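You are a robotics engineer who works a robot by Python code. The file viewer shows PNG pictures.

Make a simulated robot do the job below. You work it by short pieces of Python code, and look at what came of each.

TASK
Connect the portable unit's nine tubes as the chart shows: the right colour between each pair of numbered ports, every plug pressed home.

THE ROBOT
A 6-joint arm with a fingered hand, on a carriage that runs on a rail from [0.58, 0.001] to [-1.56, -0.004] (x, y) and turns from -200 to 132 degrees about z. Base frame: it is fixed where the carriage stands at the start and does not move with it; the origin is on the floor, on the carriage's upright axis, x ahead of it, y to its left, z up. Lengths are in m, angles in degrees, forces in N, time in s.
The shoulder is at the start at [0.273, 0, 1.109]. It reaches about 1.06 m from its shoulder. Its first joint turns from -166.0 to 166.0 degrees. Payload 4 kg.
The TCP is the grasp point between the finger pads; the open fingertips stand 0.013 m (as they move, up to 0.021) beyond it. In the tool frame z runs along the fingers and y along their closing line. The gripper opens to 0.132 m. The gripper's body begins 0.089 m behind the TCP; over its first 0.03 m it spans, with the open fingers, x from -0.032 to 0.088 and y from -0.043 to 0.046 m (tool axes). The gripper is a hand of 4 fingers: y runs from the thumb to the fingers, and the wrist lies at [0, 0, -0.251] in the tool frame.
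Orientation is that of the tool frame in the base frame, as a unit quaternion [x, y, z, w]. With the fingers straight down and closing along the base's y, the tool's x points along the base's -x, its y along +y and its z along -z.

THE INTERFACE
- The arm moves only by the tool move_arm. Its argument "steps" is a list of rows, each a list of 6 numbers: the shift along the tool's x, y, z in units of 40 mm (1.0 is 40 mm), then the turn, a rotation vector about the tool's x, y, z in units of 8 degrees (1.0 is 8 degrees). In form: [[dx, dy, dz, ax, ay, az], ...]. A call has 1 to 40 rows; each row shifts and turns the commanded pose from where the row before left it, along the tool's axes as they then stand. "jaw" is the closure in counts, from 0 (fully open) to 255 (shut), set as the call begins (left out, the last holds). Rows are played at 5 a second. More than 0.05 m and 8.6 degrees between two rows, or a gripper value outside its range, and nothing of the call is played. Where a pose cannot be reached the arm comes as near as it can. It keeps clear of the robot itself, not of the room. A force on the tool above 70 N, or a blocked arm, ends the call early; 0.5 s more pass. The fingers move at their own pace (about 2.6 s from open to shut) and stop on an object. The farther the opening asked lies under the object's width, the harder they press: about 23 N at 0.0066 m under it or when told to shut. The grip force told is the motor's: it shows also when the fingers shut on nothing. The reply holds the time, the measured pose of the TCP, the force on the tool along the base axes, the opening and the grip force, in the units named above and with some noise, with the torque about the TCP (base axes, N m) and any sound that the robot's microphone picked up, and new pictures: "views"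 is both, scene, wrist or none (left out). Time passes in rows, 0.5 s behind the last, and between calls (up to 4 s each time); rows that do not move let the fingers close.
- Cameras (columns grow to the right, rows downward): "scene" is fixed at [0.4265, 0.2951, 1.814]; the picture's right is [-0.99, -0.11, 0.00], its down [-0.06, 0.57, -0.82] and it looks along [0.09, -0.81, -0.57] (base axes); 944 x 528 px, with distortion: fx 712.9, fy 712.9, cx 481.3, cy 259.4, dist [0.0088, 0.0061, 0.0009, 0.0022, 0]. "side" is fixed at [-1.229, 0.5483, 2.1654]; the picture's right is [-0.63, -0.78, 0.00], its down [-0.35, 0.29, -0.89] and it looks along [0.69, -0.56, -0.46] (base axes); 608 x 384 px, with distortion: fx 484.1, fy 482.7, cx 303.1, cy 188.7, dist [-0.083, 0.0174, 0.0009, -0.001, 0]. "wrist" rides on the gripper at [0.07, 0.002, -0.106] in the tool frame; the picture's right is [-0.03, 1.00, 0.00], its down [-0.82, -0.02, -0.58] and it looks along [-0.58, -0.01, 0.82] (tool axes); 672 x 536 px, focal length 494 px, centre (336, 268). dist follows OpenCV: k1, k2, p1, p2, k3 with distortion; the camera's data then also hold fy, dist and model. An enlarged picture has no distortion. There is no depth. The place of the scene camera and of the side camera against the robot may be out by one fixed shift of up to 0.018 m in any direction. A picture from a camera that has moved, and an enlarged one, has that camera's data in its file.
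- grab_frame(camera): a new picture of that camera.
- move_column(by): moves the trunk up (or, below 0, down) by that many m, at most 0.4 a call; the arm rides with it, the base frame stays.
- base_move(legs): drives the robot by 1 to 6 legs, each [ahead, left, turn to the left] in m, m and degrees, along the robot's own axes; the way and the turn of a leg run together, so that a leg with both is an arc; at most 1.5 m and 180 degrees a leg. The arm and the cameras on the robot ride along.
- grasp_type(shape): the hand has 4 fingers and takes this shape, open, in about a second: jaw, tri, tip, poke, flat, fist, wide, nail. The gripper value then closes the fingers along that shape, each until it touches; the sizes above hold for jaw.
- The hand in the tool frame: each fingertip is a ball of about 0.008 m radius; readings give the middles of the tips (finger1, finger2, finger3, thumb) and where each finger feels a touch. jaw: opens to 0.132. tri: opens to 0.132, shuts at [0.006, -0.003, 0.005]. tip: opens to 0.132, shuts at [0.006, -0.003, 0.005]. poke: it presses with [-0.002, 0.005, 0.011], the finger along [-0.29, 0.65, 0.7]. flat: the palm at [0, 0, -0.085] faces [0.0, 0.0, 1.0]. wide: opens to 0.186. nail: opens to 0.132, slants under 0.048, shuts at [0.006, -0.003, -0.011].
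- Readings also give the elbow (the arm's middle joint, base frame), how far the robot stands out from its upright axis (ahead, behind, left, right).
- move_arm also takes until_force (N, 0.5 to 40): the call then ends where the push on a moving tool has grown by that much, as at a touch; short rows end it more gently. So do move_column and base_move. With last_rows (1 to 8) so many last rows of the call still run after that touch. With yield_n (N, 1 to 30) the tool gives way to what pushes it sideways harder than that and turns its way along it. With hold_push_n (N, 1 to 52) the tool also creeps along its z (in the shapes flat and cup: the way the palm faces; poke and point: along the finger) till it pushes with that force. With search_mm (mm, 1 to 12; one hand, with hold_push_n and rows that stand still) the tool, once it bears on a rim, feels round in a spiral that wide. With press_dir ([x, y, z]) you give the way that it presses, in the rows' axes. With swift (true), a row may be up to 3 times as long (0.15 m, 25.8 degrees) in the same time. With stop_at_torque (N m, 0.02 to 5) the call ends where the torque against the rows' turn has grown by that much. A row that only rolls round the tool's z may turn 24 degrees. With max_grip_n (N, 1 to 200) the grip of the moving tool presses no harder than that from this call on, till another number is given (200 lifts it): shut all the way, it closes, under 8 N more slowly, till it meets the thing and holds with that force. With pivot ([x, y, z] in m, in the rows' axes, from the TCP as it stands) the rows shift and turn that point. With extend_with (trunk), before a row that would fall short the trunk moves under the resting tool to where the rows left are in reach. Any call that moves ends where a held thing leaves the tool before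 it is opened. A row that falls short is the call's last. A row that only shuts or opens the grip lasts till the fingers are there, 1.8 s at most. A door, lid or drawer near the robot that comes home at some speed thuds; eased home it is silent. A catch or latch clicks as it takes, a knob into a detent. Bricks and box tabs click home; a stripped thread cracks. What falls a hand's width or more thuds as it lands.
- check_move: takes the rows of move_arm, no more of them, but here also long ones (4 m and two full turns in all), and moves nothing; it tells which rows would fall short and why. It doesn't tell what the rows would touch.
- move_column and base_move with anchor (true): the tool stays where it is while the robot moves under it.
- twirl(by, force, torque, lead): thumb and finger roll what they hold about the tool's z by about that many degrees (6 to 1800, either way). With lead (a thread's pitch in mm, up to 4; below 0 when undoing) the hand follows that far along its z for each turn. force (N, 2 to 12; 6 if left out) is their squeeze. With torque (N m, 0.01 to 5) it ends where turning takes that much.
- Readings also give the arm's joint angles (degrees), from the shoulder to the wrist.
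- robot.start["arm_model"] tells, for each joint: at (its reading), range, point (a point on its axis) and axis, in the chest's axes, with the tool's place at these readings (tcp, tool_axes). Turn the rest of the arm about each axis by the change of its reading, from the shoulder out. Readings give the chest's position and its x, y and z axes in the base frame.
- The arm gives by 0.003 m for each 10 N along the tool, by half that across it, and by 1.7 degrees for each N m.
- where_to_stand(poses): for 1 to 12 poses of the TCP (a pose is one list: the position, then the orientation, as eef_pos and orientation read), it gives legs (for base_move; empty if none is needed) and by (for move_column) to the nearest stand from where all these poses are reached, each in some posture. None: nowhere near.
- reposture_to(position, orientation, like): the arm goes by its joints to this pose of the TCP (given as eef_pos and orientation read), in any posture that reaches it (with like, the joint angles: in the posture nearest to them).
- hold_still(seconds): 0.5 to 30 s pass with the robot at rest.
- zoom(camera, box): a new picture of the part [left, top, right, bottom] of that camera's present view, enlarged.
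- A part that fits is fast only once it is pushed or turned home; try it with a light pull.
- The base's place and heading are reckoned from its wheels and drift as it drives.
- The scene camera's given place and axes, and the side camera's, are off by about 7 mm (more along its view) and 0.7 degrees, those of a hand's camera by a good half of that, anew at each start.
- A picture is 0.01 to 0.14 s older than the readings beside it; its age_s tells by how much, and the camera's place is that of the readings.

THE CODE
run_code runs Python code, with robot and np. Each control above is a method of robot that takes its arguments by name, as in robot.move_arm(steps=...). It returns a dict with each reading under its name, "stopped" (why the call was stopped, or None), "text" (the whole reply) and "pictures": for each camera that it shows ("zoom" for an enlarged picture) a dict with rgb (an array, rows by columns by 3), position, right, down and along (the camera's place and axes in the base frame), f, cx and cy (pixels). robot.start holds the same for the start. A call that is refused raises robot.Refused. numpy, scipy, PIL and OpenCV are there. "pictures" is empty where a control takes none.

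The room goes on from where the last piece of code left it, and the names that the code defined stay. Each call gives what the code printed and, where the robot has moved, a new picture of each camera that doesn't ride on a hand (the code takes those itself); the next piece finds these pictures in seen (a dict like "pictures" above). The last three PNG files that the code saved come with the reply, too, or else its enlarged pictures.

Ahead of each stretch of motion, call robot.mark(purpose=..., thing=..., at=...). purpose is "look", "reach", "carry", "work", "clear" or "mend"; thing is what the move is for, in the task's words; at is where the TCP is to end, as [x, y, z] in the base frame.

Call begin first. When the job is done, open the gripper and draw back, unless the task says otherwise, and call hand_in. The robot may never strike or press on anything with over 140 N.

Request:
begin()

```text
The code runs in /workdir/runs/start0.
time: 0.0
eef_pos: [-0.0022, -0.4572, 1.1679]
orientation: [0.0, 1.0, 0.0, 0.0]
wrist_force: [-0.2, 0.3, 0.1]
moment: [0.0, 0.0, 0.0]
gripper_width: 0.1319
finger_force: 0.0
shape: jaw
fingertips: [[0.0183, 0.0735, 0.0047], [-0.0178, 0.0738, 0.0048], [-0.0178, -0.0742, 0.0048], [0.0182, -0.0738, 0.0052]]
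joint angles: [120.9, 17.3, 0.0, 91.3, 0.0, 71.4, 149.1]
elbow: [0.1887, -0.1411, 1.5017]
trunk travel left (down, up): [-0.425, 0.203]
robot x, y, heading: [0.0027, 0.0002, 0.2]
stands out: [0.81, 1.791, 0.238, 0.54]
chest position: [0.2726, -0.0014, 1.1092]
chest axes: [[1.0, 0.0, 0.0], [0.0, 1.0, 0.0], [0.0, 0.0, 1.0]]
at 0 s; pictures: scene, side
```

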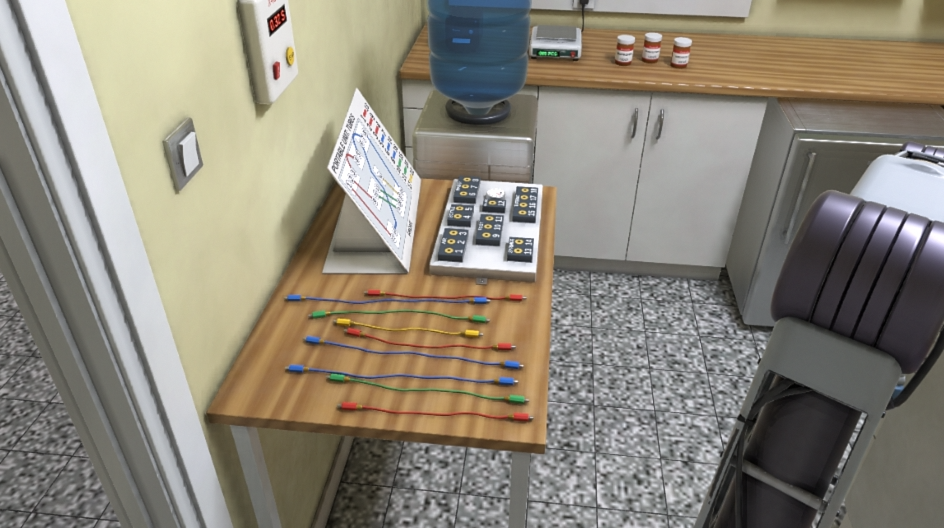

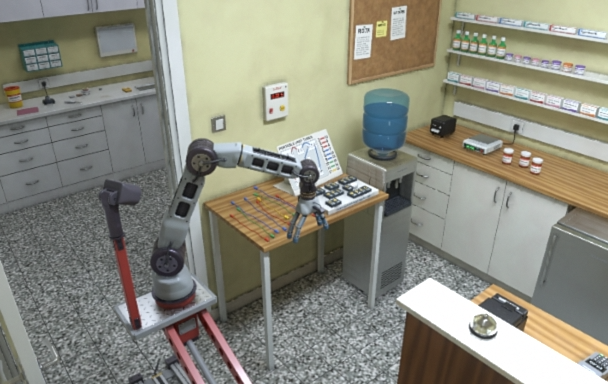

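```python
import numpy as np, cv2
from PIL import Image
print(robot.start.keys())
for k,v in robot.start.items():
    if k not in('pictures',): print(k, v)
for k,p in robot.start['pictures'].items(): print(k,{a:b for a,b in p.items() if a!='rgb'})
r=robot.zoom(camera='scene',box=[300,80,560,300])
print({a:b for a,b in r['pictures']['zoom'].items() if a!='rgb'}, r['pictures']['zoom']['rgb'].shape)
r=robot.zoom(camera='scene',box=[260,270,560,440])
r=robot.zoom(camera='side',box=[260,115,390,225])
```

```text
dict_keys(['stopped', 'text', 'time', 'eef_pos', 'orientation', 'wrist_force', 'moment', 'gripper_width', 'finger_force', 'shape', 'fingertips', 'joint angles', 'elbow', 'trunk travel left (down, up)', 'robot x, y, heading', 'stands out', 'chest position', 'chest axes', 'pictures', 'arm_model'])
stopped None
text time: 0.0
eef_pos: [-0.0022, -0.4572, 1.1679]
orientation: [0.0, 1.0, 0.0, 0.0]
wrist_force: [-0.2, 0.3, 0.1]
moment: [0.0, 0.0, 0.0]
gripper_width: 0.1319
finger_force: 0.0
shape: jaw
fingertips: [[0.0183, 0.0735, 0.0047], [-0.0178, 0.0738, 0.0048], [-0.0178, -0.0742, 0.0048], [0.0182, -0.0738, 0.0052]]
joint angles: [120.9, 17.3, 0.0, 91.3, 0.0, 71.4, 149.1]
elbow: [0.1887, -0.1411, 1.5017]
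trunk travel left (down, up): [-0.425, 0.203]
robot x, y, heading: [0.0027, 0.0002, 0.2]
stands out: [0.81, 1.791, 0.238, 0.54]
chest position: [0.2726, -0.0014, 1.1092]
chest axes: [[1.0, 0.0, 0.0], [0.0, 1.0, 0.0], [0.0, 0.0, 1.0]]
time 0.0
eef_pos [-0.0022, -0.4572, 1.1679]
orientation [0.0, 1.0, 0.0, 0.0]
wrist_force [-0.2, 0.3, 0.1]
moment [0.0, 0.0, 0.0]
gripper_width 0.1319
finger_force 0.0
shape jaw
fingertips [[0.0183, 0.0735, 0.0047], [-0.0178, 0.0738, 0.0048], [-0.0178, -0.0742, 0.0048], [0.0182, -0.0738, 0.0052]]
joint angles [120.9, 17.3, 0.0, 91.3, 0.0, 71.4, 149.1]
elbow [0.1887, -0.1411, 1.5017]
trunk travel left (down, up) [-0.425, 0.203]
robot x, y, heading [0.0027, 0.0002, 0.2]
stands out [0.81, 1.791, 0.238, 0.54]
chest position [0.2726, -0.0014, 1.1092]
chest axes [[1.0, 0.0, 0.0], [0.0, 1.0, 0.0], [0.0, 0.0, 1.0]]
arm_model {'at': [120.9, 17.27, 0.0, 91.35, 0.0, 71.38, 149.1], 'range': [[-164.0, 164.0], [-84.0, 118.0], [0.0, 0.0], [2.0, 147.0], [-164.0, 164.0], [-115.0, 115.0], [-172.0, 172.0]], 'point': [[0.0, 0.0, -0.1625], [0.0, 0.0, 0.0], [-0.0194, -0.0324, 0.1215], [-0.0843, -0.1408, 0.393], [-0.1494, -0.2497, 0.3925], [-0.2738, -0.4576, 0.3109], [-0.2738, -0.4576, 0.2409]], 'axis': [[0.0, 0.0, -1.0], [0.8581, -0.5135, 0.0], [0.0, 0.0, 0.0], [0.8581, -0.5135, 0.0], [-0.4866, -0.8132, -0.3193], [0.8581, -0.5135, 0.0], [0.0, 0.0, -1.0]], 'slides': [False, False, False, False, False, False, False], 'tcp': [-0.2738, -0.4576, 0.0596], 'tool_axes': [[-1.0, -0.0001, 0.0], [-0.0001, 1.0, 0.0], [0.0, 0.0, -1.0]]}
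scene {'position': array([0.4265, 0.2951, 1.814 ]), 'right': array([-0.9941, -0.1083,  0.    ]), 'down': array([-0.062 ,  0.5695, -0.8196]), 'along': array([ 0.0888, -0.8148, -0.5729]), 'f': 712.9, 'cx': 481.3, 'cy': 259.4, 'fy': 712.9, 'dist': array([0.0088, 0.0061, 0.0009, 0.0022, 0.    ]), 'model': 'radial', 'age_s': 0.05}
wrist {'position': array([-0.0713, -0.4556,  1.2754]), 'right': array([ 0.0242,  0.9997, -0.001 ]), 'down': array([ 0.8164, -0.0193,  0.5772]), 'along': array([ 0.577 , -0.0148, -0.8166]), 'f': 494.0, 'cx': 336.0, 'cy': 268.0, 'age_s': 0.037}
side {'position': array([-1.229 ,  0.5483,  2.1654]), 'right': array([-0.6297, -0.7768,  0.    ]), 'down': array([-0.3539,  0.2869, -0.8902]), 'along': array([ 0.6915, -0.5606, -0.4556]), 'f': 484.1, 'cx': 303.1, 'cy': 188.7, 'fy': 482.7, 'dist': array([-0.083 ,  0.0174,  0.0009, -0.001 ,  0.    ]), 'model': 'radial', 'age_s': 0.06}
{'position': array([0.4265, 0.2951, 1.814 ]), 'right': array([-0.9941, -0.1083,  0.    ]), 'down': array([-0.062 ,  0.5695, -0.8196]), 'along': array([ 0.0888, -0.8148, -0.5729]), 'f': 1694.3, 'cx': 594.2, 'cy': 426.5, 'age_s': 0.05} (523, 944, 3)
at 0 s; pictures: 002_zoom.png, 003_zoom.png, 004_zoom.png
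```

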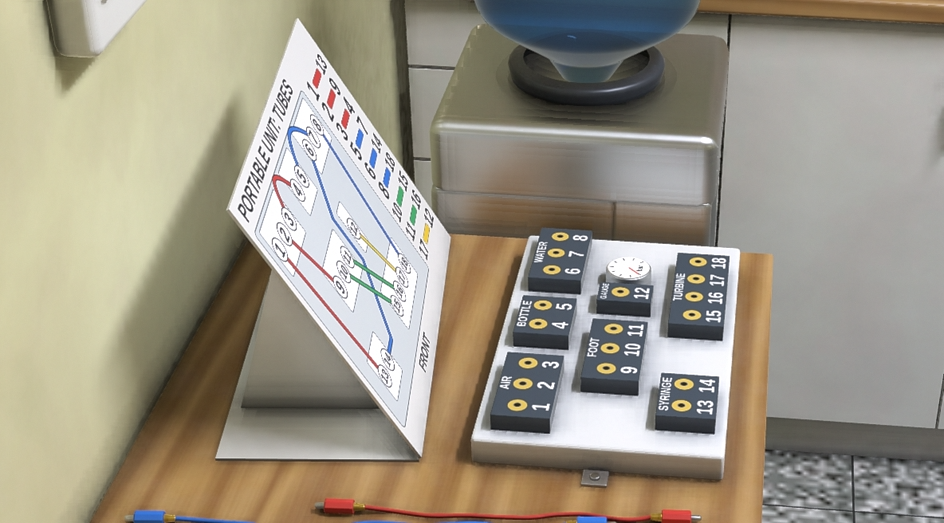

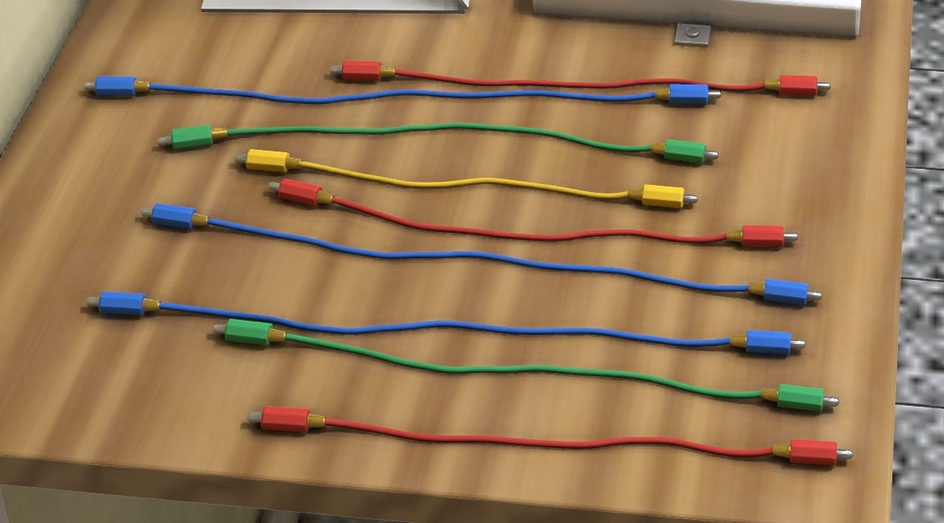

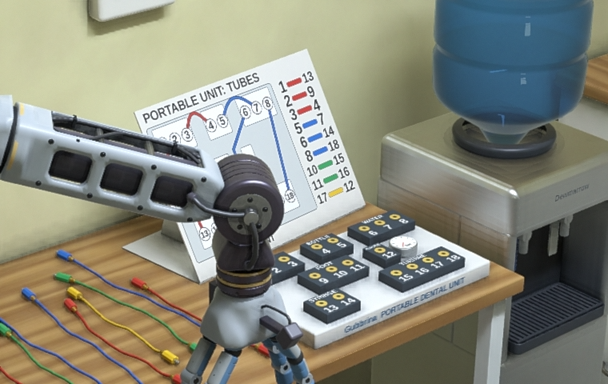

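```python
r=robot.zoom(camera='side',box=[305,125,345,165])
r=robot.zoom(camera='scene',box=[425,170,555,290])
r=robot.zoom(camera='scene',box=[440,360,550,430])
```

```text
at 0 s; pictures: 005_zoom.png, 006_zoom.png, 007_zoom.png
```

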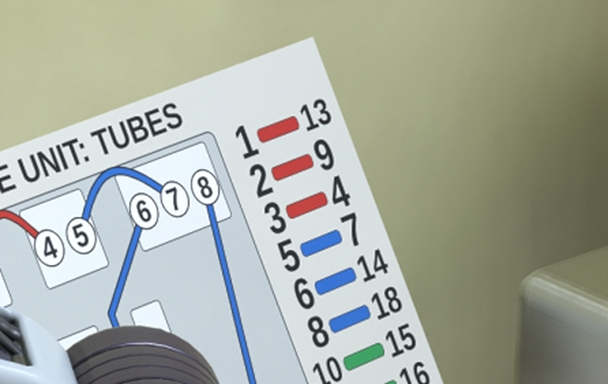

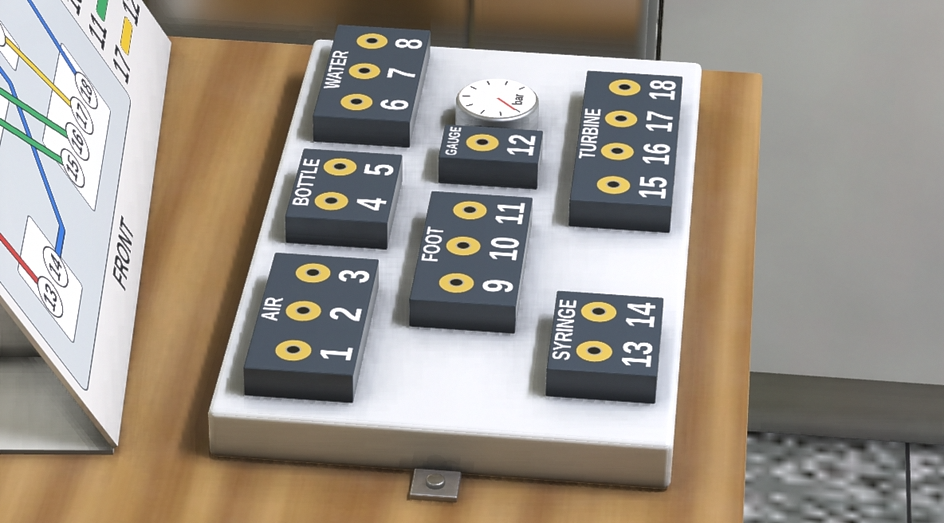

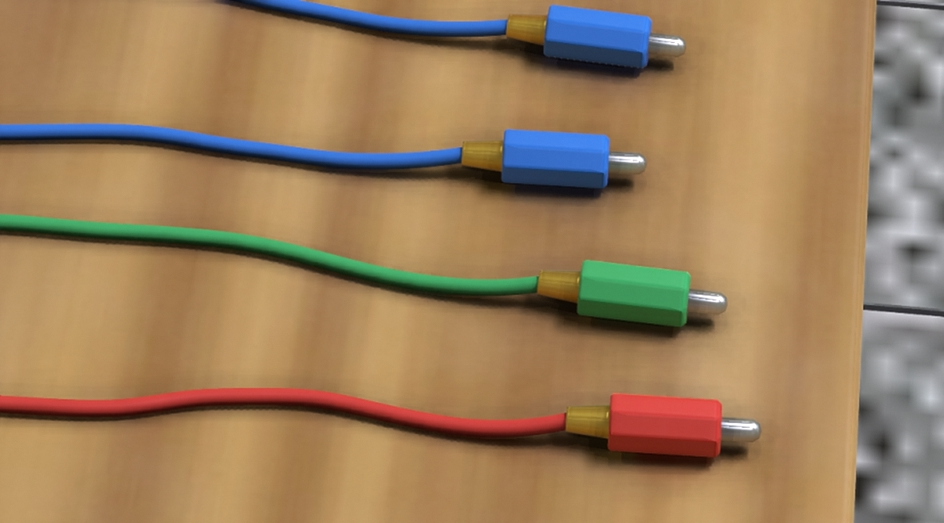

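```python
Image.fromarray(robot.start['pictures']['wrist']['rgb']).save('w0.png')
r=robot.zoom(camera='scene',box=[325,85,425,275])
Image.fromarray(r['pictures']['zoom']['rgb']).save('chart.png')
r=robot.zoom(camera='side',box=[190,160,400,270])
Image.fromarray(r['pictures']['zoom']['rgb']).save('side.png')
```

```text
at 0 s; pictures: w0.png, chart.png, side.png
```

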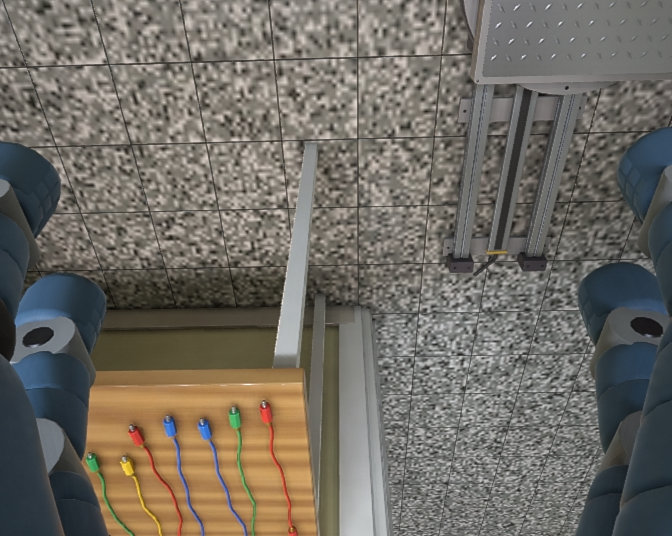

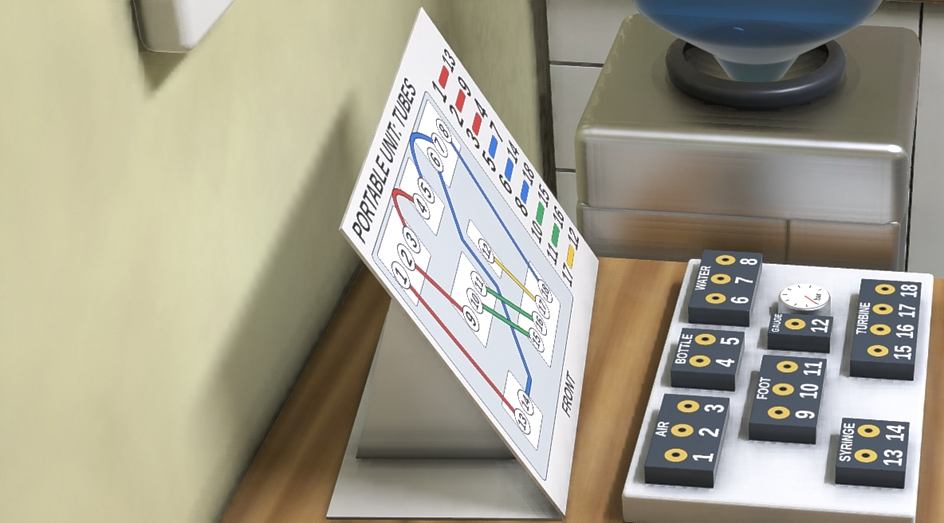

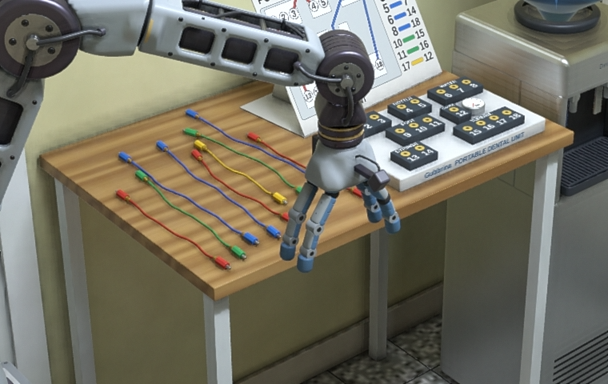

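```python
from scipy.spatial.transform import Rotation as Rot
def ray(p,u,v):
    fy=p.get('fy',p['f'])
    if 'dist' in p and p['dist'] is not None:
        K=np.array([[p['f'],0,p['cx']],[0,fy,p['cy']],[0,0,1.]])
        x,y=cv2.undistortPoints(np.array([[[u,v]]],float),K,np.array(p['dist'],float))[0,0]
    else:
        x,y=(u-p['cx'])/p['f'],(v-p['cy'])/fy
    d=np.array(p['along'])+x*np.array(p['right'])+y*np.array(p['down'])
    return np.array(p['position'],float),d/np.linalg.norm(d)
def onz(p,u,v,z):
    o,d=ray(p,u,v); return o+d*(z-o[2])/d[2]
def proj(p,X):
    X=np.atleast_2d(X)-np.array(p['position'])
    c=np.stack([X@p['right'],X@p['down'],X@p['along']],1)
    fy=p.get('fy',p['f'])
    if 'dist' in p:
        K=np.array([[p['f'],0,p['cx']],[0,fy,p['cy']],[0,0,1.]])
        return cv2.projectPoints(c,np.zeros(3),np.zeros(3),K,np.array(p['dist'],float))[0][:,0]
    return np.stack([c[:,0]/c[:,2]*p['f']+p['cx'],c[:,1]/c[:,2]*fy+p['cy']],1)
def tri(rays):
    A=np.zeros((3,3));b=np.zeros(3)
    for o,d in rays:
        M=np.eye(3)-np.outer(d,d);A+=M;b+=M@o
    X=np.linalg.solve(A,b)
    return X,[round(float(np.linalg.norm(np.cross(X-o,d))),4) for o,d in rays]
np.set_printoptions(precision=4,suppress=True,linewidth=160)
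P=robot.start['pictures']
sidez=r['pictures']['zoom']
S,W,D=P['scene'],P['wrist'],P['side']
# near corner of table, red plug, green plug
print('corner',tri([ray(S,545,445),ray(W,303,381),ray(sidez,214,289)]))
print('corner',tri([ray(S,545,445),ray(W,303,381)]))
print('red',tri([ray(S,520,416),ray(W,265.5,411),ray(sidez,221,263)]))
print('red',tri([ray(S,520,416),ray(W,265.5,411)]))
print('red',tri([ray(S,520,416),ray(sidez,221,263)]))
print('green',tri([ray(S,516.5,398.5),ray(W,235,418),ray(sidez,237,252)]))
print('redfar',tri([ray(S,349.5,406),ray(sidez,122,194)]))
print('backcorner',tri([ray(S,206,412),ray(sidez,39,156)]))
print('farcorner',tri([ray(S,556,186.5),ray(sidez,574,131)]))
```

```text
corner (array([ 0.4008, -0.5201,  0.8532]), [0.011, 0.0114, 0.0087])
corner (array([ 0.403 , -0.5153,  0.859 ]), [0.0098, 0.0098])
red (array([ 0.4479, -0.5705,  0.8615]), [0.0122, 0.0106, 0.0078])
red (array([ 0.4494, -0.5666,  0.8676]), [0.0103, 0.0103])
red (array([ 0.4535, -0.5849,  0.8524]), [0.0065, 0.0065])
green (array([ 0.4576, -0.6109,  0.863 ]), [0.0114, 0.0101, 0.0082])
redfar (array([ 0.7621, -0.5761,  0.8522]), [0.006, 0.006])
backcorner (array([ 1.024 , -0.5453,  0.8349]), [0.009, 0.009])
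farcorner (array([ 0.408 , -1.4293,  0.8507]), [0.0084, 0.0084])
at 0 s; pictures: none, as the robot has not moved
```

```python
zu=robot.zoom(camera='scene',box=[425,170,555,290])['pictures']['zoom']
zt=robot.zoom(camera='scene',box=[260,270,560,440])['pictures']['zoom']
zs=robot.zoom(camera='side',box=[300,165,390,222])['pictures']['zoom']
Image.fromarray(zs['rgb']).save('zs.png')
pix={1:(293,350),2:(303,310),3:(312,272),4:(331,201),5:(339,167),6:(356,102),7:(364,71),8:(371,41),9:(456,283),10:(463,246),11:(470,210),12:(482,142),13:(594,351),14:(598,311),15:(613,184),16:(617,151),17:(620,119),18:(624,87)}
for k,(u,v) in pix.items(): print(k,onz(zu,u,v,0.895))
tubes={'r1':((362,71),(797,86)),'b1':((116,86),(688,95)),'g1':((192,136),(684,151)),'y':((267,160),(663,196)),'r2':((300,192),(762,236)),'b2':((173,216),(785,291)),'b3':((122,304),(767,342)),'g2':((248,331),(801,397)),'r3':((285,419),(813,452))}
for k,(a,b) in tubes.items():
    A,B=onz(zt,*a,0.858),onz(zt,*b,0.858);print(k,A,B,np.linalg.norm(A-B).round(3))
for n,(u,v) in {'baseNL':(209,456),'baseNR':(667,489)}.items(): print(n,onz(zu,u,v,0.85))
for n,(u,v) in {'chartFL':(408,273),'chartBL':(322,273),'chartFR':(421,179),'tab1':(545,445),'tab2':(206,412),'tab3':(556,186.5)}.items(): print(n,onz(S,u,v,0.85))
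```

```text
1 [ 0.6468 -1.0399  0.895 ]
2 [ 0.647  -1.0783  0.895 ]
3 [ 0.6474 -1.116   0.895 ]
4 [ 0.6472 -1.1906  0.895 ]
5 [ 0.6477 -1.2281  0.895 ]
6 [ 0.6476 -1.3038  0.895 ]
7 [ 0.6477 -1.3418  0.895 ]
8 [ 0.6482 -1.3797  0.895 ]
9 [ 0.5682 -1.1136  0.895 ]
10 [ 0.5682 -1.1513  0.895 ]
11 [ 0.5681 -1.1894  0.895 ]
12 [ 0.5686 -1.2653  0.895 ]
13 [ 0.4893 -1.0562  0.895 ]
14 [ 0.4897 -1.0944  0.895 ]
15 [ 0.4898 -1.2264  0.895 ]
16 [ 0.4897 -1.2635  0.895 ]
17 [ 0.4902 -1.3007  0.895 ]
18 [ 0.4901 -1.3392  0.895 ]
r1 [ 0.7943 -0.9111  0.858 ] [ 0.4851 -0.9274  0.858 ] 0.31
b1 [ 0.9629 -0.8753  0.858 ] [ 0.5605 -0.9088  0.858 ] 0.404
g1 [ 0.8933 -0.8271  0.858 ] [ 0.5564 -0.8476  0.858 ] 0.337
y [ 0.8354 -0.8077  0.858 ] [ 0.5651 -0.8     0.858 ] 0.27
r2 [ 0.8049 -0.7779  0.858 ] [ 0.4967 -0.7679  0.858 ] 0.308
b2 [ 0.8814 -0.7455  0.858 ] [ 0.4782 -0.7183  0.858 ] 0.404
b3 [ 0.8883 -0.6619  0.858 ] [ 0.4858 -0.6723  0.858 ] 0.403
g2 [ 0.8037 -0.6472  0.858 ] [ 0.462  -0.6288  0.858 ] 0.342
r3 [ 0.7621 -0.5784  0.858 ] [ 0.4522 -0.5863  0.858 ] 0.31
baseNL [ 0.687  -1.0025  0.85  ]
baseNR [ 0.4464 -0.9996  0.85  ]
chartFL [ 0.7375 -1.0035  0.85  ]
chartBL [ 0.9343 -0.9821  0.85  ]
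chartFR [ 0.7876 -1.4504  0.85  ]
tab1 [ 0.4071 -0.5347  0.85  ]
tab2 [ 1.0188 -0.5441  0.85  ]
tab3 [ 0.4089 -1.4479  0.85  ]
at 0 s; pictures: zs.png
```

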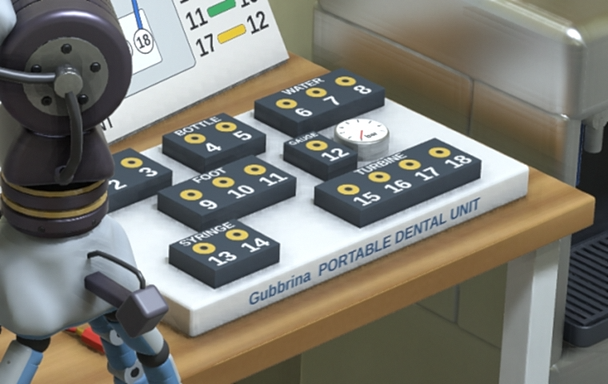

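```python
def Rzy(z,y):
    z=np.array(z,float);z/=np.linalg.norm(z);y=np.array(y,float);y-=z*(y@z);y/=np.linalg.norm(y)
    return np.stack([np.cross(y,z),y,z],1)
def pose(p,R): return [float(a) for a in p]+[float(a) for a in Rot.from_matrix(R).as_quat()]
for port in [(0.648,-1.38),(0.648,-1.30),(0.49,-1.34),(0.647,-1.2),(0.647,-1.04)]:
  for tilt in (0,30,45,60,80):
    t=np.radians(tilt)
    R=Rzy([0,-np.sin(t),-np.cos(t)],[-1,0,0])
    try:
        q=robot.where_to_stand(poses=[pose([*port,0.915],R)])
        print(port,tilt,q['text'].replace('\n',' | ')[:250])
    except Exception as e: print(port,tilt,e)
r=robot.zoom(camera='side',box=[80,130,330,384])
```

```text
(0.648, -1.38) 0 legs: None | by: None
(0.648, -1.38) 30 legs: None | by: None
(0.648, -1.38) 45 legs: None | by: None
(0.648, -1.38) 60 legs: None | by: None
(0.648, -1.38) 80 legs: None | by: None
(0.648, -1.3) 0 legs: None | by: None
(0.648, -1.3) 30 legs: None | by: None
(0.648, -1.3) 45 legs: None | by: None
(0.648, -1.3) 60 legs: None | by: None
(0.648, -1.3) 80 legs: [[0.5226, 0.0013, 0.0], [0.0, 0.0, -90.0]] | by: -0.2
(0.49, -1.34) 0 legs: None | by: None
(0.49, -1.34) 30 legs: None | by: None
(0.49, -1.34) 45 legs: None | by: None
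(0.49, -1.34) 60 legs: None | by: None
(0.49, -1.34) 80 legs: None | by: None
(0.647, -1.2) 0 legs: None | by: None
(0.647, -1.2) 30 legs: None | by: None
(0.647, -1.2) 45 legs: [[0.4476, 0.0011, 0.0], [0.0, 0.0, -60.0]] | by: -0.1
(0.647, -1.2) 60 legs: [[0.3726, 0.0009, 0.0], [0.0, 0.0, -60.0]] | by: -0.1
(0.647, -1.2) 80 legs: [[0.3726, 0.0009, 0.0], [0.0, 0.0, -60.0]] | by: -0.2
(0.647, -1.04) 0 legs: [[0.5226, 0.0013, 0.0], [0.0, 0.0, -90.0]] | by: -0.1
(0.647, -1.04) 30 legs: [[0.3726, 0.0009, 0.0], [0.0, 0.0, -60.0]] | by: -0.1
(0.647, -1.04) 45 legs: [[0.2976, 0.0007, 0.0], [0.0, 0.0, -60.0]] | by: -0.1
(0.647, -1.04) 60 legs: [[0.2226, 0.0005, 0.0], [0.0, 0.0, -60.0]] | by: -0.1
(0.647, -1.04) 80 legs: [[0.2976, 0.0007, 0.0], [0.0, 0.0, -30.0]] | by: -0.1
at 0 s; pictures: scene, side, 038_zoom.png
```

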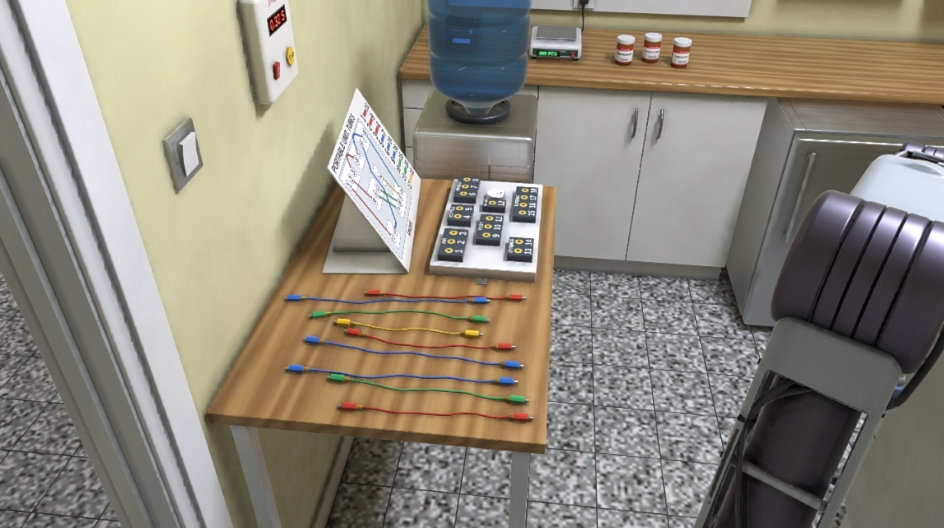

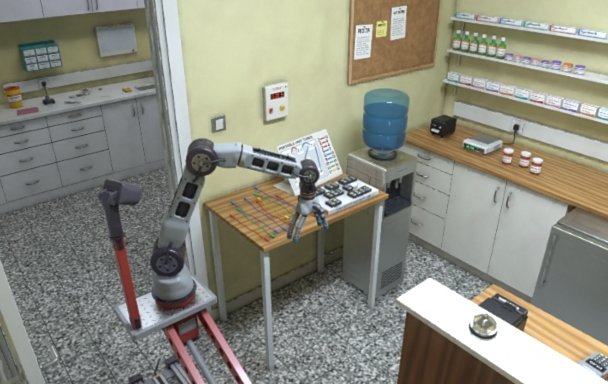

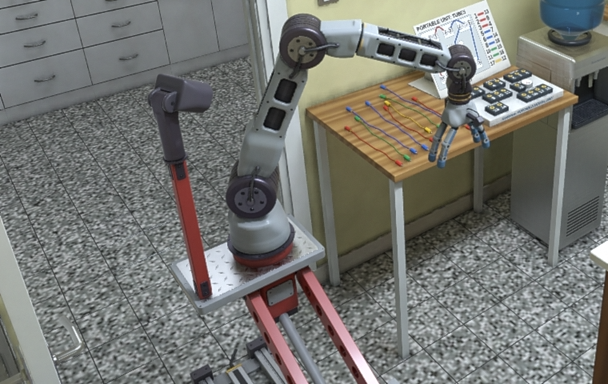

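```python
st=robot.start
def cur(r): return np.array(r['eef_pos']),Rot.from_quat(r['orientation']).as_matrix()
def row_between(p0,R0,p1,R1):
    return list(R0.T@(np.array(p1)-p0)/0.04)+list(np.degrees(Rot.from_matrix(R0.T@R1).as_rotvec())/8)
p0,R0=cur(st)
Rh=Rzy([1,0,0],[0,1,0])
for z in (1.3,1.1,0.9,0.7):
  for x in (1.3,1.35,1.4,1.45,1.5,1.55,1.6):
    q=robot.check_move(steps=[row_between(p0,R0,[x,0,z],Rh)])
    print(x,z,q['text'].replace('\n',' | ')[:330])
print(q.keys())
```

```text
1.3 1.3 would fall short: row 1 (row 1: joint 6 at its end (1 is at the shoulder); short by 0.931 m and 60.0 degrees; another posture of the arm reaches the last pose; with extend_with the robot looks for a place from which the rows are in reach) | fingertips at the last pose, as now bent (base frame): [[1.306, 0.074, 1.283], [1.306, 0.
1.35 1.3 would fall short: row 1 (row 1: joint 6 at its end (1 is at the shoulder); short by 0.991 m and 62.0 degrees; no clear posture reaches the last pose from here; with extend_with the robot looks for a place from which the rows are in reach) | fingertips at the last pose, as now bent (base frame): [[1.356, 0.074, 1.283], [1.356, 0.
1.4 1.3 would fall short: row 1 (row 1: joint 6 at its end (1 is at the shoulder); short by 1.05 m and 64.0 degrees; no clear posture reaches the last pose from here; with extend_with the robot looks for a place from which the rows are in reach) | fingertips at the last pose, as now bent (base frame): [[1.406, 0.074, 1.283], [1.406, 0.0
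1.45 1.3 would fall short: row 1 (row 1: joint 6 at its end (1 is at the shoulder); short by 1.11 m and 65.0 degrees; no clear posture reaches the last pose from here; with extend_with the robot looks for a place from which the rows are in reach) | fingertips at the last pose, as now bent (base frame): [[1.456, 0.074, 1.283], [1.456, 0.0
Traceback (most recent call last):
  File "code7", line 9, in <module>
    q=robot.check_move(steps=[row_between(p0,R0,[x,0,z],Rh)])
Refused: -37.555 is not a number from -37.5 to 37.5
at 0 s; pictures: scene, side
```

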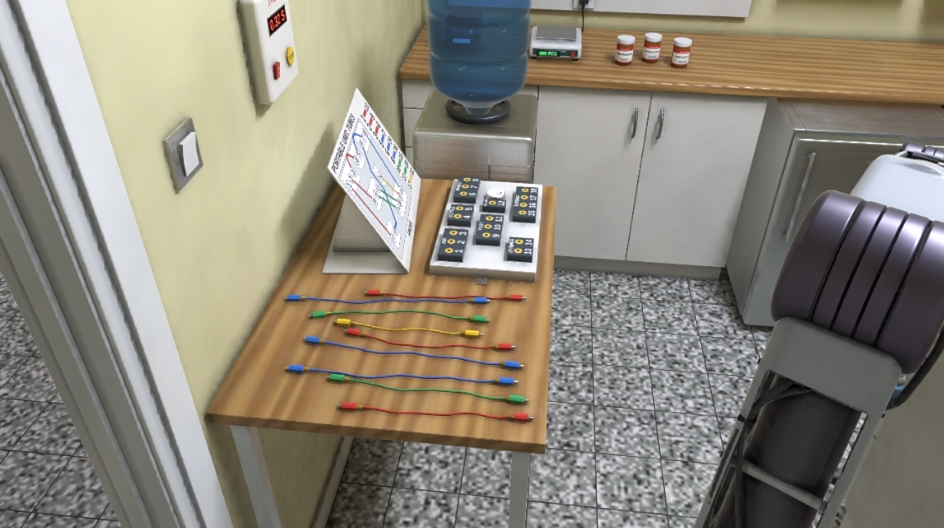

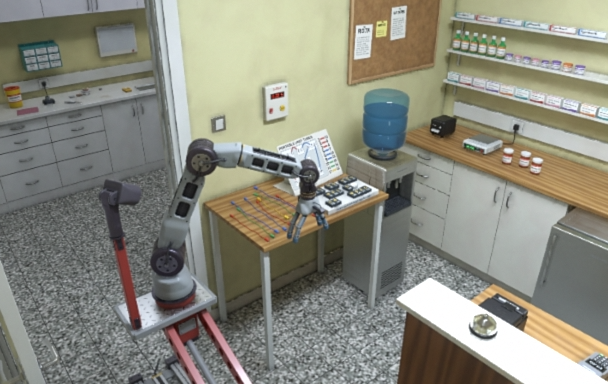

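```python
import re,time
def chk(p,R):
    mid=(p0+np.array(p))/2
    q=robot.check_move(steps=[row_between(p0,R0,mid,R0),row_between(mid,R0,p,R)])
    return q
t0=time.time()
for z in (1.1,0.9,0.7):
  for x in (1.3,1.35,1.4,1.45,1.5,1.55):
    q=chk([x,0,z],Rh)
    t=q['text']; i=t.find('degrees;'); j=t.find('| fingertips')
    print(x,z,t[i:].split('\n')[0][:230])
print(q.keys(), time.time()-t0)
print(q['text'])
```

```text
1.3 1.1 degrees; another posture of the arm reaches the last pose; with extend_with the robot looks for a place from which the rows are in reach)
1.35 1.1 degrees; the last pose is in reach with the trunk moved by -0.1 m; with extend_with the robot looks for a place from which the rows are in reach)
1.4 1.1 degrees; no clear posture reaches the last pose from here; with extend_with the robot looks for a place from which the rows are in reach)
1.45 1.1 degrees; no clear posture reaches the last pose from here; with extend_with the robot looks for a place from which the rows are in reach)
1.5 1.1 degrees; no clear posture reaches the last pose from here; with extend_with the robot looks for a place from which the rows are in reach)
1.55 1.1 degrees; no clear posture reaches the last pose from here; with extend_with the robot looks for a place from which the rows are in reach)
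1.3 0.9 degrees; another posture of the arm reaches the last pose; with extend_with the robot looks for a place from which the rows are in reach)
1.35 0.9 degrees; the last pose is in reach with the trunk moved by -0.1 m; with extend_with the robot looks for a place from which the rows are in reach)
1.4 0.9 degrees; no clear posture reaches the last pose from here; with extend_with the robot looks for a place from which the rows are in reach)
1.45 0.9 degrees; no clear posture reaches the last pose from here; with extend_with the robot looks for a place from which the rows are in reach)
1.5 0.9 degrees; no clear posture reaches the last pose from here; with extend_with the robot looks for a place from which the rows are in reach)
1.55 0.9 degrees; no clear posture reaches the last pose from here; with extend_with the robot looks for a place from which the rows are in reach)
1.3 0.7 degrees; the last pose is in reach with the trunk moved by -0.1 m; with extend_with the robot looks for a place from which the rows are in reach)
1.35 0.7 degrees; the last pose is in reach with the trunk moved by -0.25 m; with extend_with the robot looks for a place from which the rows are in reach)
1.4 0.7 degrees; no clear posture reaches the last pose from here; with extend_with the robot looks for a place from which the rows are in reach)
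1.45 0.7 degrees; no clear posture reaches the last pose from here; with extend_with the robot looks for a place from which the rows are in reach)
1.5 0.7 degrees; no clear posture reaches the last pose from here; with extend_with the robot looks for a place from which the rows are in reach)
1.55 0.7 degrees; no clear posture reaches the last pose from here; with extend_with the robot looks for a place from which the rows are in reach)
dict_keys(['stopped', 'text', 'would fall short', 'fingertips at the last pose, as now bent (base frame)', 'pictures']) 7.172209739685059
would fall short: row 1, 2 (row 1: joint 6 at its end (1 is at the shoulder); short by 0.596 m and 1.0 degrees; no clear posture reaches the last pose from here; with extend_with the robot looks for a place from which the rows are in reach)
fingertips at the last pose, as now bent (base frame): [[1.556, 0.074, 0.683], [1.556, 0.074, 0.719], [1.556, -0.074, 0.719], [1.556, -0.074, 0.683]]
at 0 s; pictures: scene, side
```

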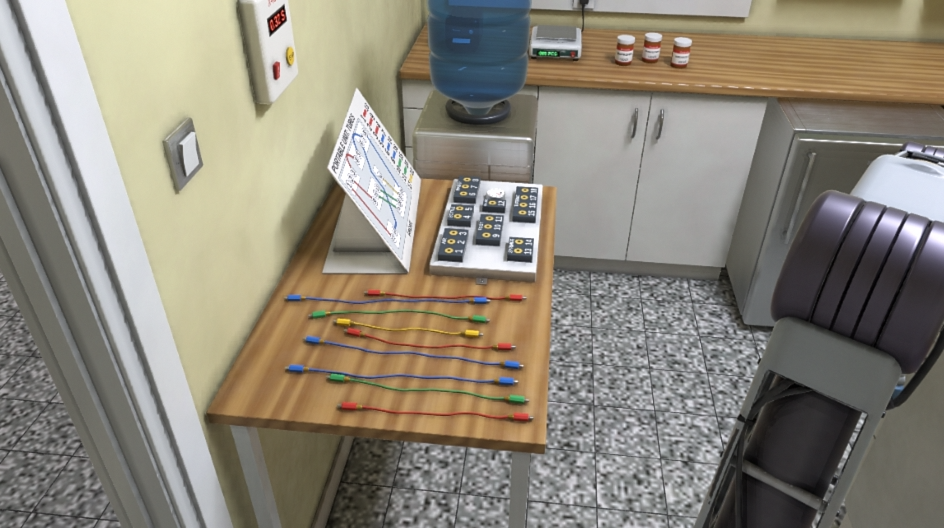

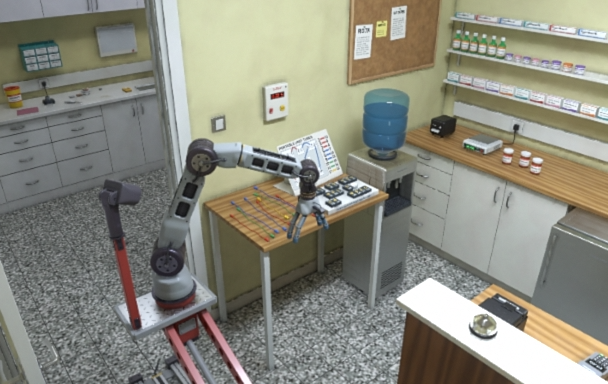

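```python
def reach(z):
    lo,hi=1.2,1.45;msg=''
    for i in range(7):
        m=(lo+hi)/2
        t=chk([m,0,z],Rh)['text']
        if 'no clear posture' in t: hi=m
        else: lo=m; msg=t[t.find('degrees;'):].split(';')[1]
    return round(lo,3),msg
for z in (1.3,1.2,1.1,1.0,0.95,0.9,0.85,0.8,0.7,0.6): print(z,reach(z))
```

```text
1.3 (1.311, ' the last pose is in reach with the trunk moved by -0.05 m')
1.2 (1.339, ' the last pose is in reach with the trunk moved by -0.1 m')
1.1 (1.358, ' the last pose is in reach with the trunk moved by -0.15 m')
1.0 (1.37, ' the last pose is in reach with the trunk moved by -0.15 m')
0.95 (1.374, ' the last pose is in reach with the trunk moved by -0.2 m')
0.9 (1.374, ' the last pose is in reach with the trunk moved by -0.2 m')
0.85 (1.374, ' the last pose is in reach with the trunk moved by -0.25 m')
0.8 (1.372, ' the last pose is in reach with the trunk moved by -0.25 m')
0.7 (1.36, ' the last pose is in reach with the trunk moved by -0.3 m')
0.6 (1.339, ' the last pose is in reach with the trunk moved by -0.3 m')
at 0 s; pictures: scene, side
```

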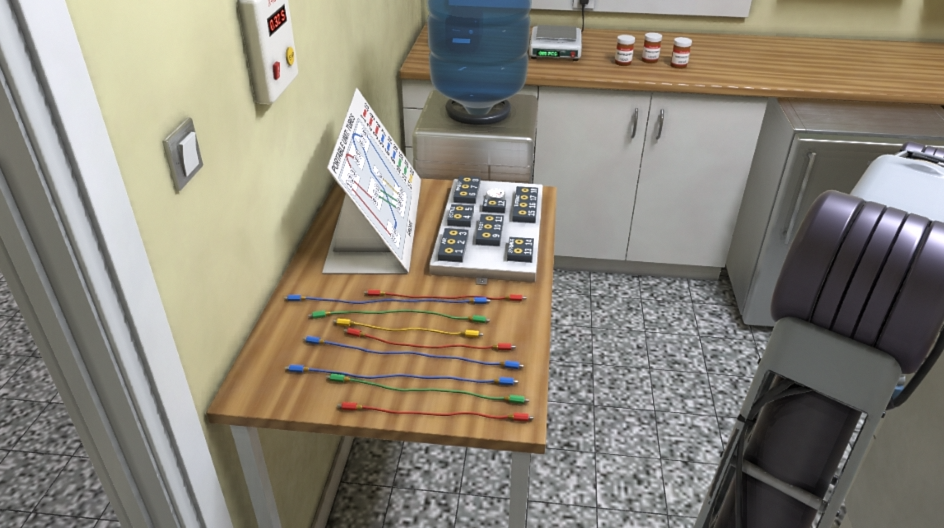

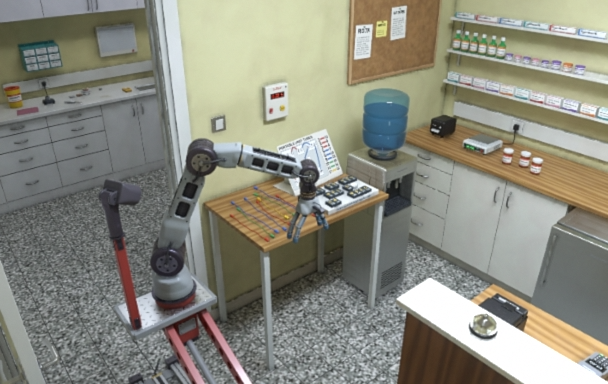

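```python
from scipy.optimize import least_squares
def segs_for(cam,boxes):
    out=[]
    lsd=cv2.createLineSegmentDetector()
    for b in boxes:
        p=robot.zoom(camera=cam,box=b)['pictures']['zoom']
        g=cv2.cvtColor(p['rgb'],cv2.COLOR_RGB2GRAY)
        L=lsd.detect(g)[0].reshape(-1,4)
        for l in L:
            n=np.hypot(l[2]-l[0],l[3]-l[1])
            if n<60: continue
            d1=ray(p,l[0],l[1])[1];d2=ray(p,l[2],l[3])[1]
            N=np.cross(d1,d2);w=np.linalg.norm(N)
            out.append((N/w,w))
    return out
def manh(sg):
    N=np.array([s[0] for s in sg]);w=np.array([s[1] for s in sg])
    x=np.zeros(3)
    for th in (0.03,0.015,0.008,0.004):
        A=Rot.from_rotvec(x).as_matrix()
        e=np.abs(N@A);k=e.argmin(1);ok=e.min(1)<th
        f=lambda x:(w*(N@Rot.from_rotvec(x).as_matrix())[np.arange(len(N)),k])[ok]
        x=least_squares(f,x,loss='soft_l1',f_scale=1e-4).x
    return x,np.bincount(k[ok]),np.std(f(x))
sgS=segs_for('scene',[[0,0,472,264],[472,0,944,264],[0,264,472,528],[472,264,944,528],[236,132,708,396]])
xS,c,e=manh(sgS);print('scene',np.degrees(xS),c,e)
sgD=segs_for('side',[[0,0,304,192],[304,0,608,192],[0,192,304,384],[304,192,608,384],[152,96,456,288]])
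xD,c,e=manh(sgD);print('side',np.degrees(xD),c,e)
Image.fromarray(S['rgb'][:8,:8]).save('dummy.png')
```

```text
scene [-0.4492 -0.6838  0.0926] [62 28 52] 0.00013890044232197133
side [-0.0398  0.1363  0.053 ] [47 43 52] 0.00013638595175503287
at 0 s; pictures: dummy.png
```

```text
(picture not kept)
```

```python
def fix(p,x,dp=(0,0,0)):
    A=Rot.from_rotvec(x).as_matrix().T
    q=dict(p)
    for k in('right','down','along'): q[k]=A@np.array(p[k])
    q['position']=np.array(p['position'])+dp
    return q
zu2,zs2,zt2,S2,sidez2=fix(zu,xS),fix(zs,xD),fix(zt,xS),fix(S,xS),fix(sidez,xD)
sp={3:(131,162),4:(196,138),5:(225,128),6:(286,104),7:(316,93),8:(345,81),9:(192,192),10:(223,181),11:(254,170),12:(316,146),13:(204,248),14:(237,235),15:(348,189),16:(378,177),17:(409,165),18:(439,153)}
for k in sp: print(k,tri([ray(zu2,*pix[k]),ray(zs2,*sp[k])]))
print('corner',tri([ray(S2,545,445),ray(W,303,381),ray(sidez2,214,289)]))
print('red',tri([ray(zt2,813,452),ray(W,265.5,411),ray(sidez2,221,263)]))
print('red',tri([ray(zt2,813,452),ray(W,265.5,411)]))
print('red',tri([ray(zt2,813,452),ray(sidez2,221,263)]))
print('redfar',tri([ray(zt2,285,419),ray(sidez2,122,194)]))
print('backcorner',tri([ray(S2,206,412),ray(sidez2,39,156)]))
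print('farcorner',tri([ray(S2,556,186.5),ray(sidez2,574,131)]))
r=robot.zoom(camera='wrist',box=[60,360,320,536])
zw=r['pictures']['zoom']
r=robot.zoom(camera='side',box=[270,180,350,250])
zh=r['pictures']['zoom']
```

```text
3 (array([ 0.6294, -1.077 ,  0.9038]), [0.0009, 0.0009])
4 (array([ 0.6292, -1.1512,  0.9028]), [0.0013, 0.0013])
5 (array([ 0.6293, -1.1857,  0.9027]), [0.0002, 0.0002])
6 (array([ 0.629 , -1.2582,  0.9033]), [0.0006, 0.0006])
7 (array([ 0.6289, -1.2949,  0.903 ]), [0.0004, 0.0004])
8 (array([ 0.6293, -1.3311,  0.9035]), [0.0007, 0.0007])
9 (array([ 0.5523, -1.0773,  0.9045]), [0.0022, 0.0022])
10 (array([ 0.552 , -1.1126,  0.9043]), [0.0014, 0.0014])
11 (array([ 0.5517, -1.1483,  0.904 ]), [0.0006, 0.0006])
12 (array([ 0.552 , -1.2214,  0.9037]), [0.0003, 0.0003])
13 (array([ 0.4752, -1.0221,  0.9038]), [0.0011, 0.0011])
14 (array([ 0.4755, -1.0588,  0.9035]), [0.0007, 0.0007])
15 (array([ 0.4752, -1.1849,  0.9044]), [0.0008, 0.0008])
16 (array([ 0.4751, -1.2202,  0.9045]), [0.0005, 0.0005])
17 (array([ 0.4755, -1.2577,  0.9035]), [0.0006, 0.0006])
18 (array([ 0.4753, -1.2939,  0.9037]), [0.0003, 0.0003])
corner (array([ 0.3916, -0.5138,  0.8593]), [0.0031, 0.0059, 0.0068])
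red (array([ 0.4369, -0.5626,  0.8678]), [0.0023, 0.0046, 0.0049])
red (array([ 0.4382, -0.5596,  0.8689]), [0.0023, 0.0023])
red (array([ 0.4392, -0.5692,  0.863 ]), [0.0011, 0.0011])
redfar (array([ 0.7445, -0.56  ,  0.8633]), [0.0023, 0.0023])
backcorner (array([ 0.998 , -0.5262,  0.8498]), [0.0001, 0.0001])
farcorner (array([ 0.3952, -1.4096,  0.8553]), [0.0012, 0.0012])
at 0 s; pictures: 145_zoom.png, 146_zoom.png
```

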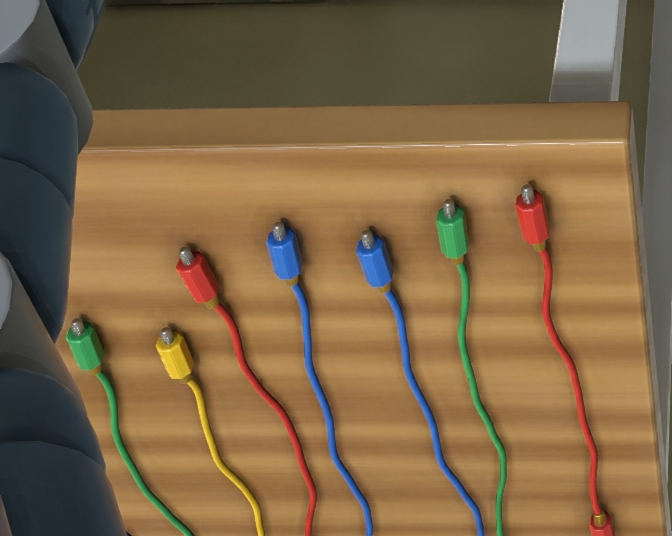

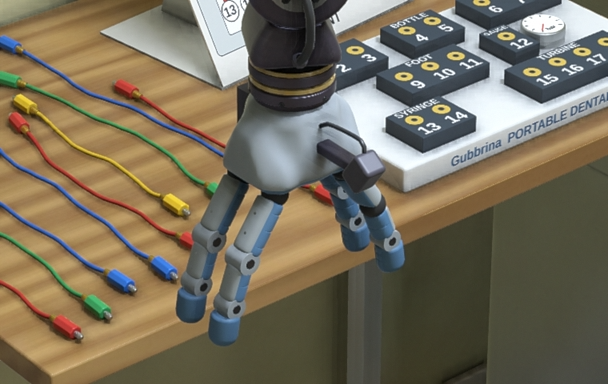

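```python
tips=p0+np.array(st['fingertips'])@R0.T
zh2=fix(zh,xD)
print(proj(zh2,tips)); print(zh['f'])
# plug dims from scene zoom
zp=fix(robot.zoom(camera='scene',box=[495,400,545,430])['pictures']['zoom'],xS)
print(zp['f'])
zq=fix(robot.zoom(camera='scene',box=[325,392,375,422])['pictures']['zoom'],xS)
zo=fix(robot.zoom(camera='scene',box=[495,230,545,270])['pictures']['zoom'],xS)
```

```text
[[213.1191 338.5597]
 [180.8056 316.6497]
 [342.4045 246.4753]
 [374.584  267.3704]]
2642.5
11053.9
at 0 s; pictures: 147_zoom.png, 148_zoom.png, 149_zoom.png
```

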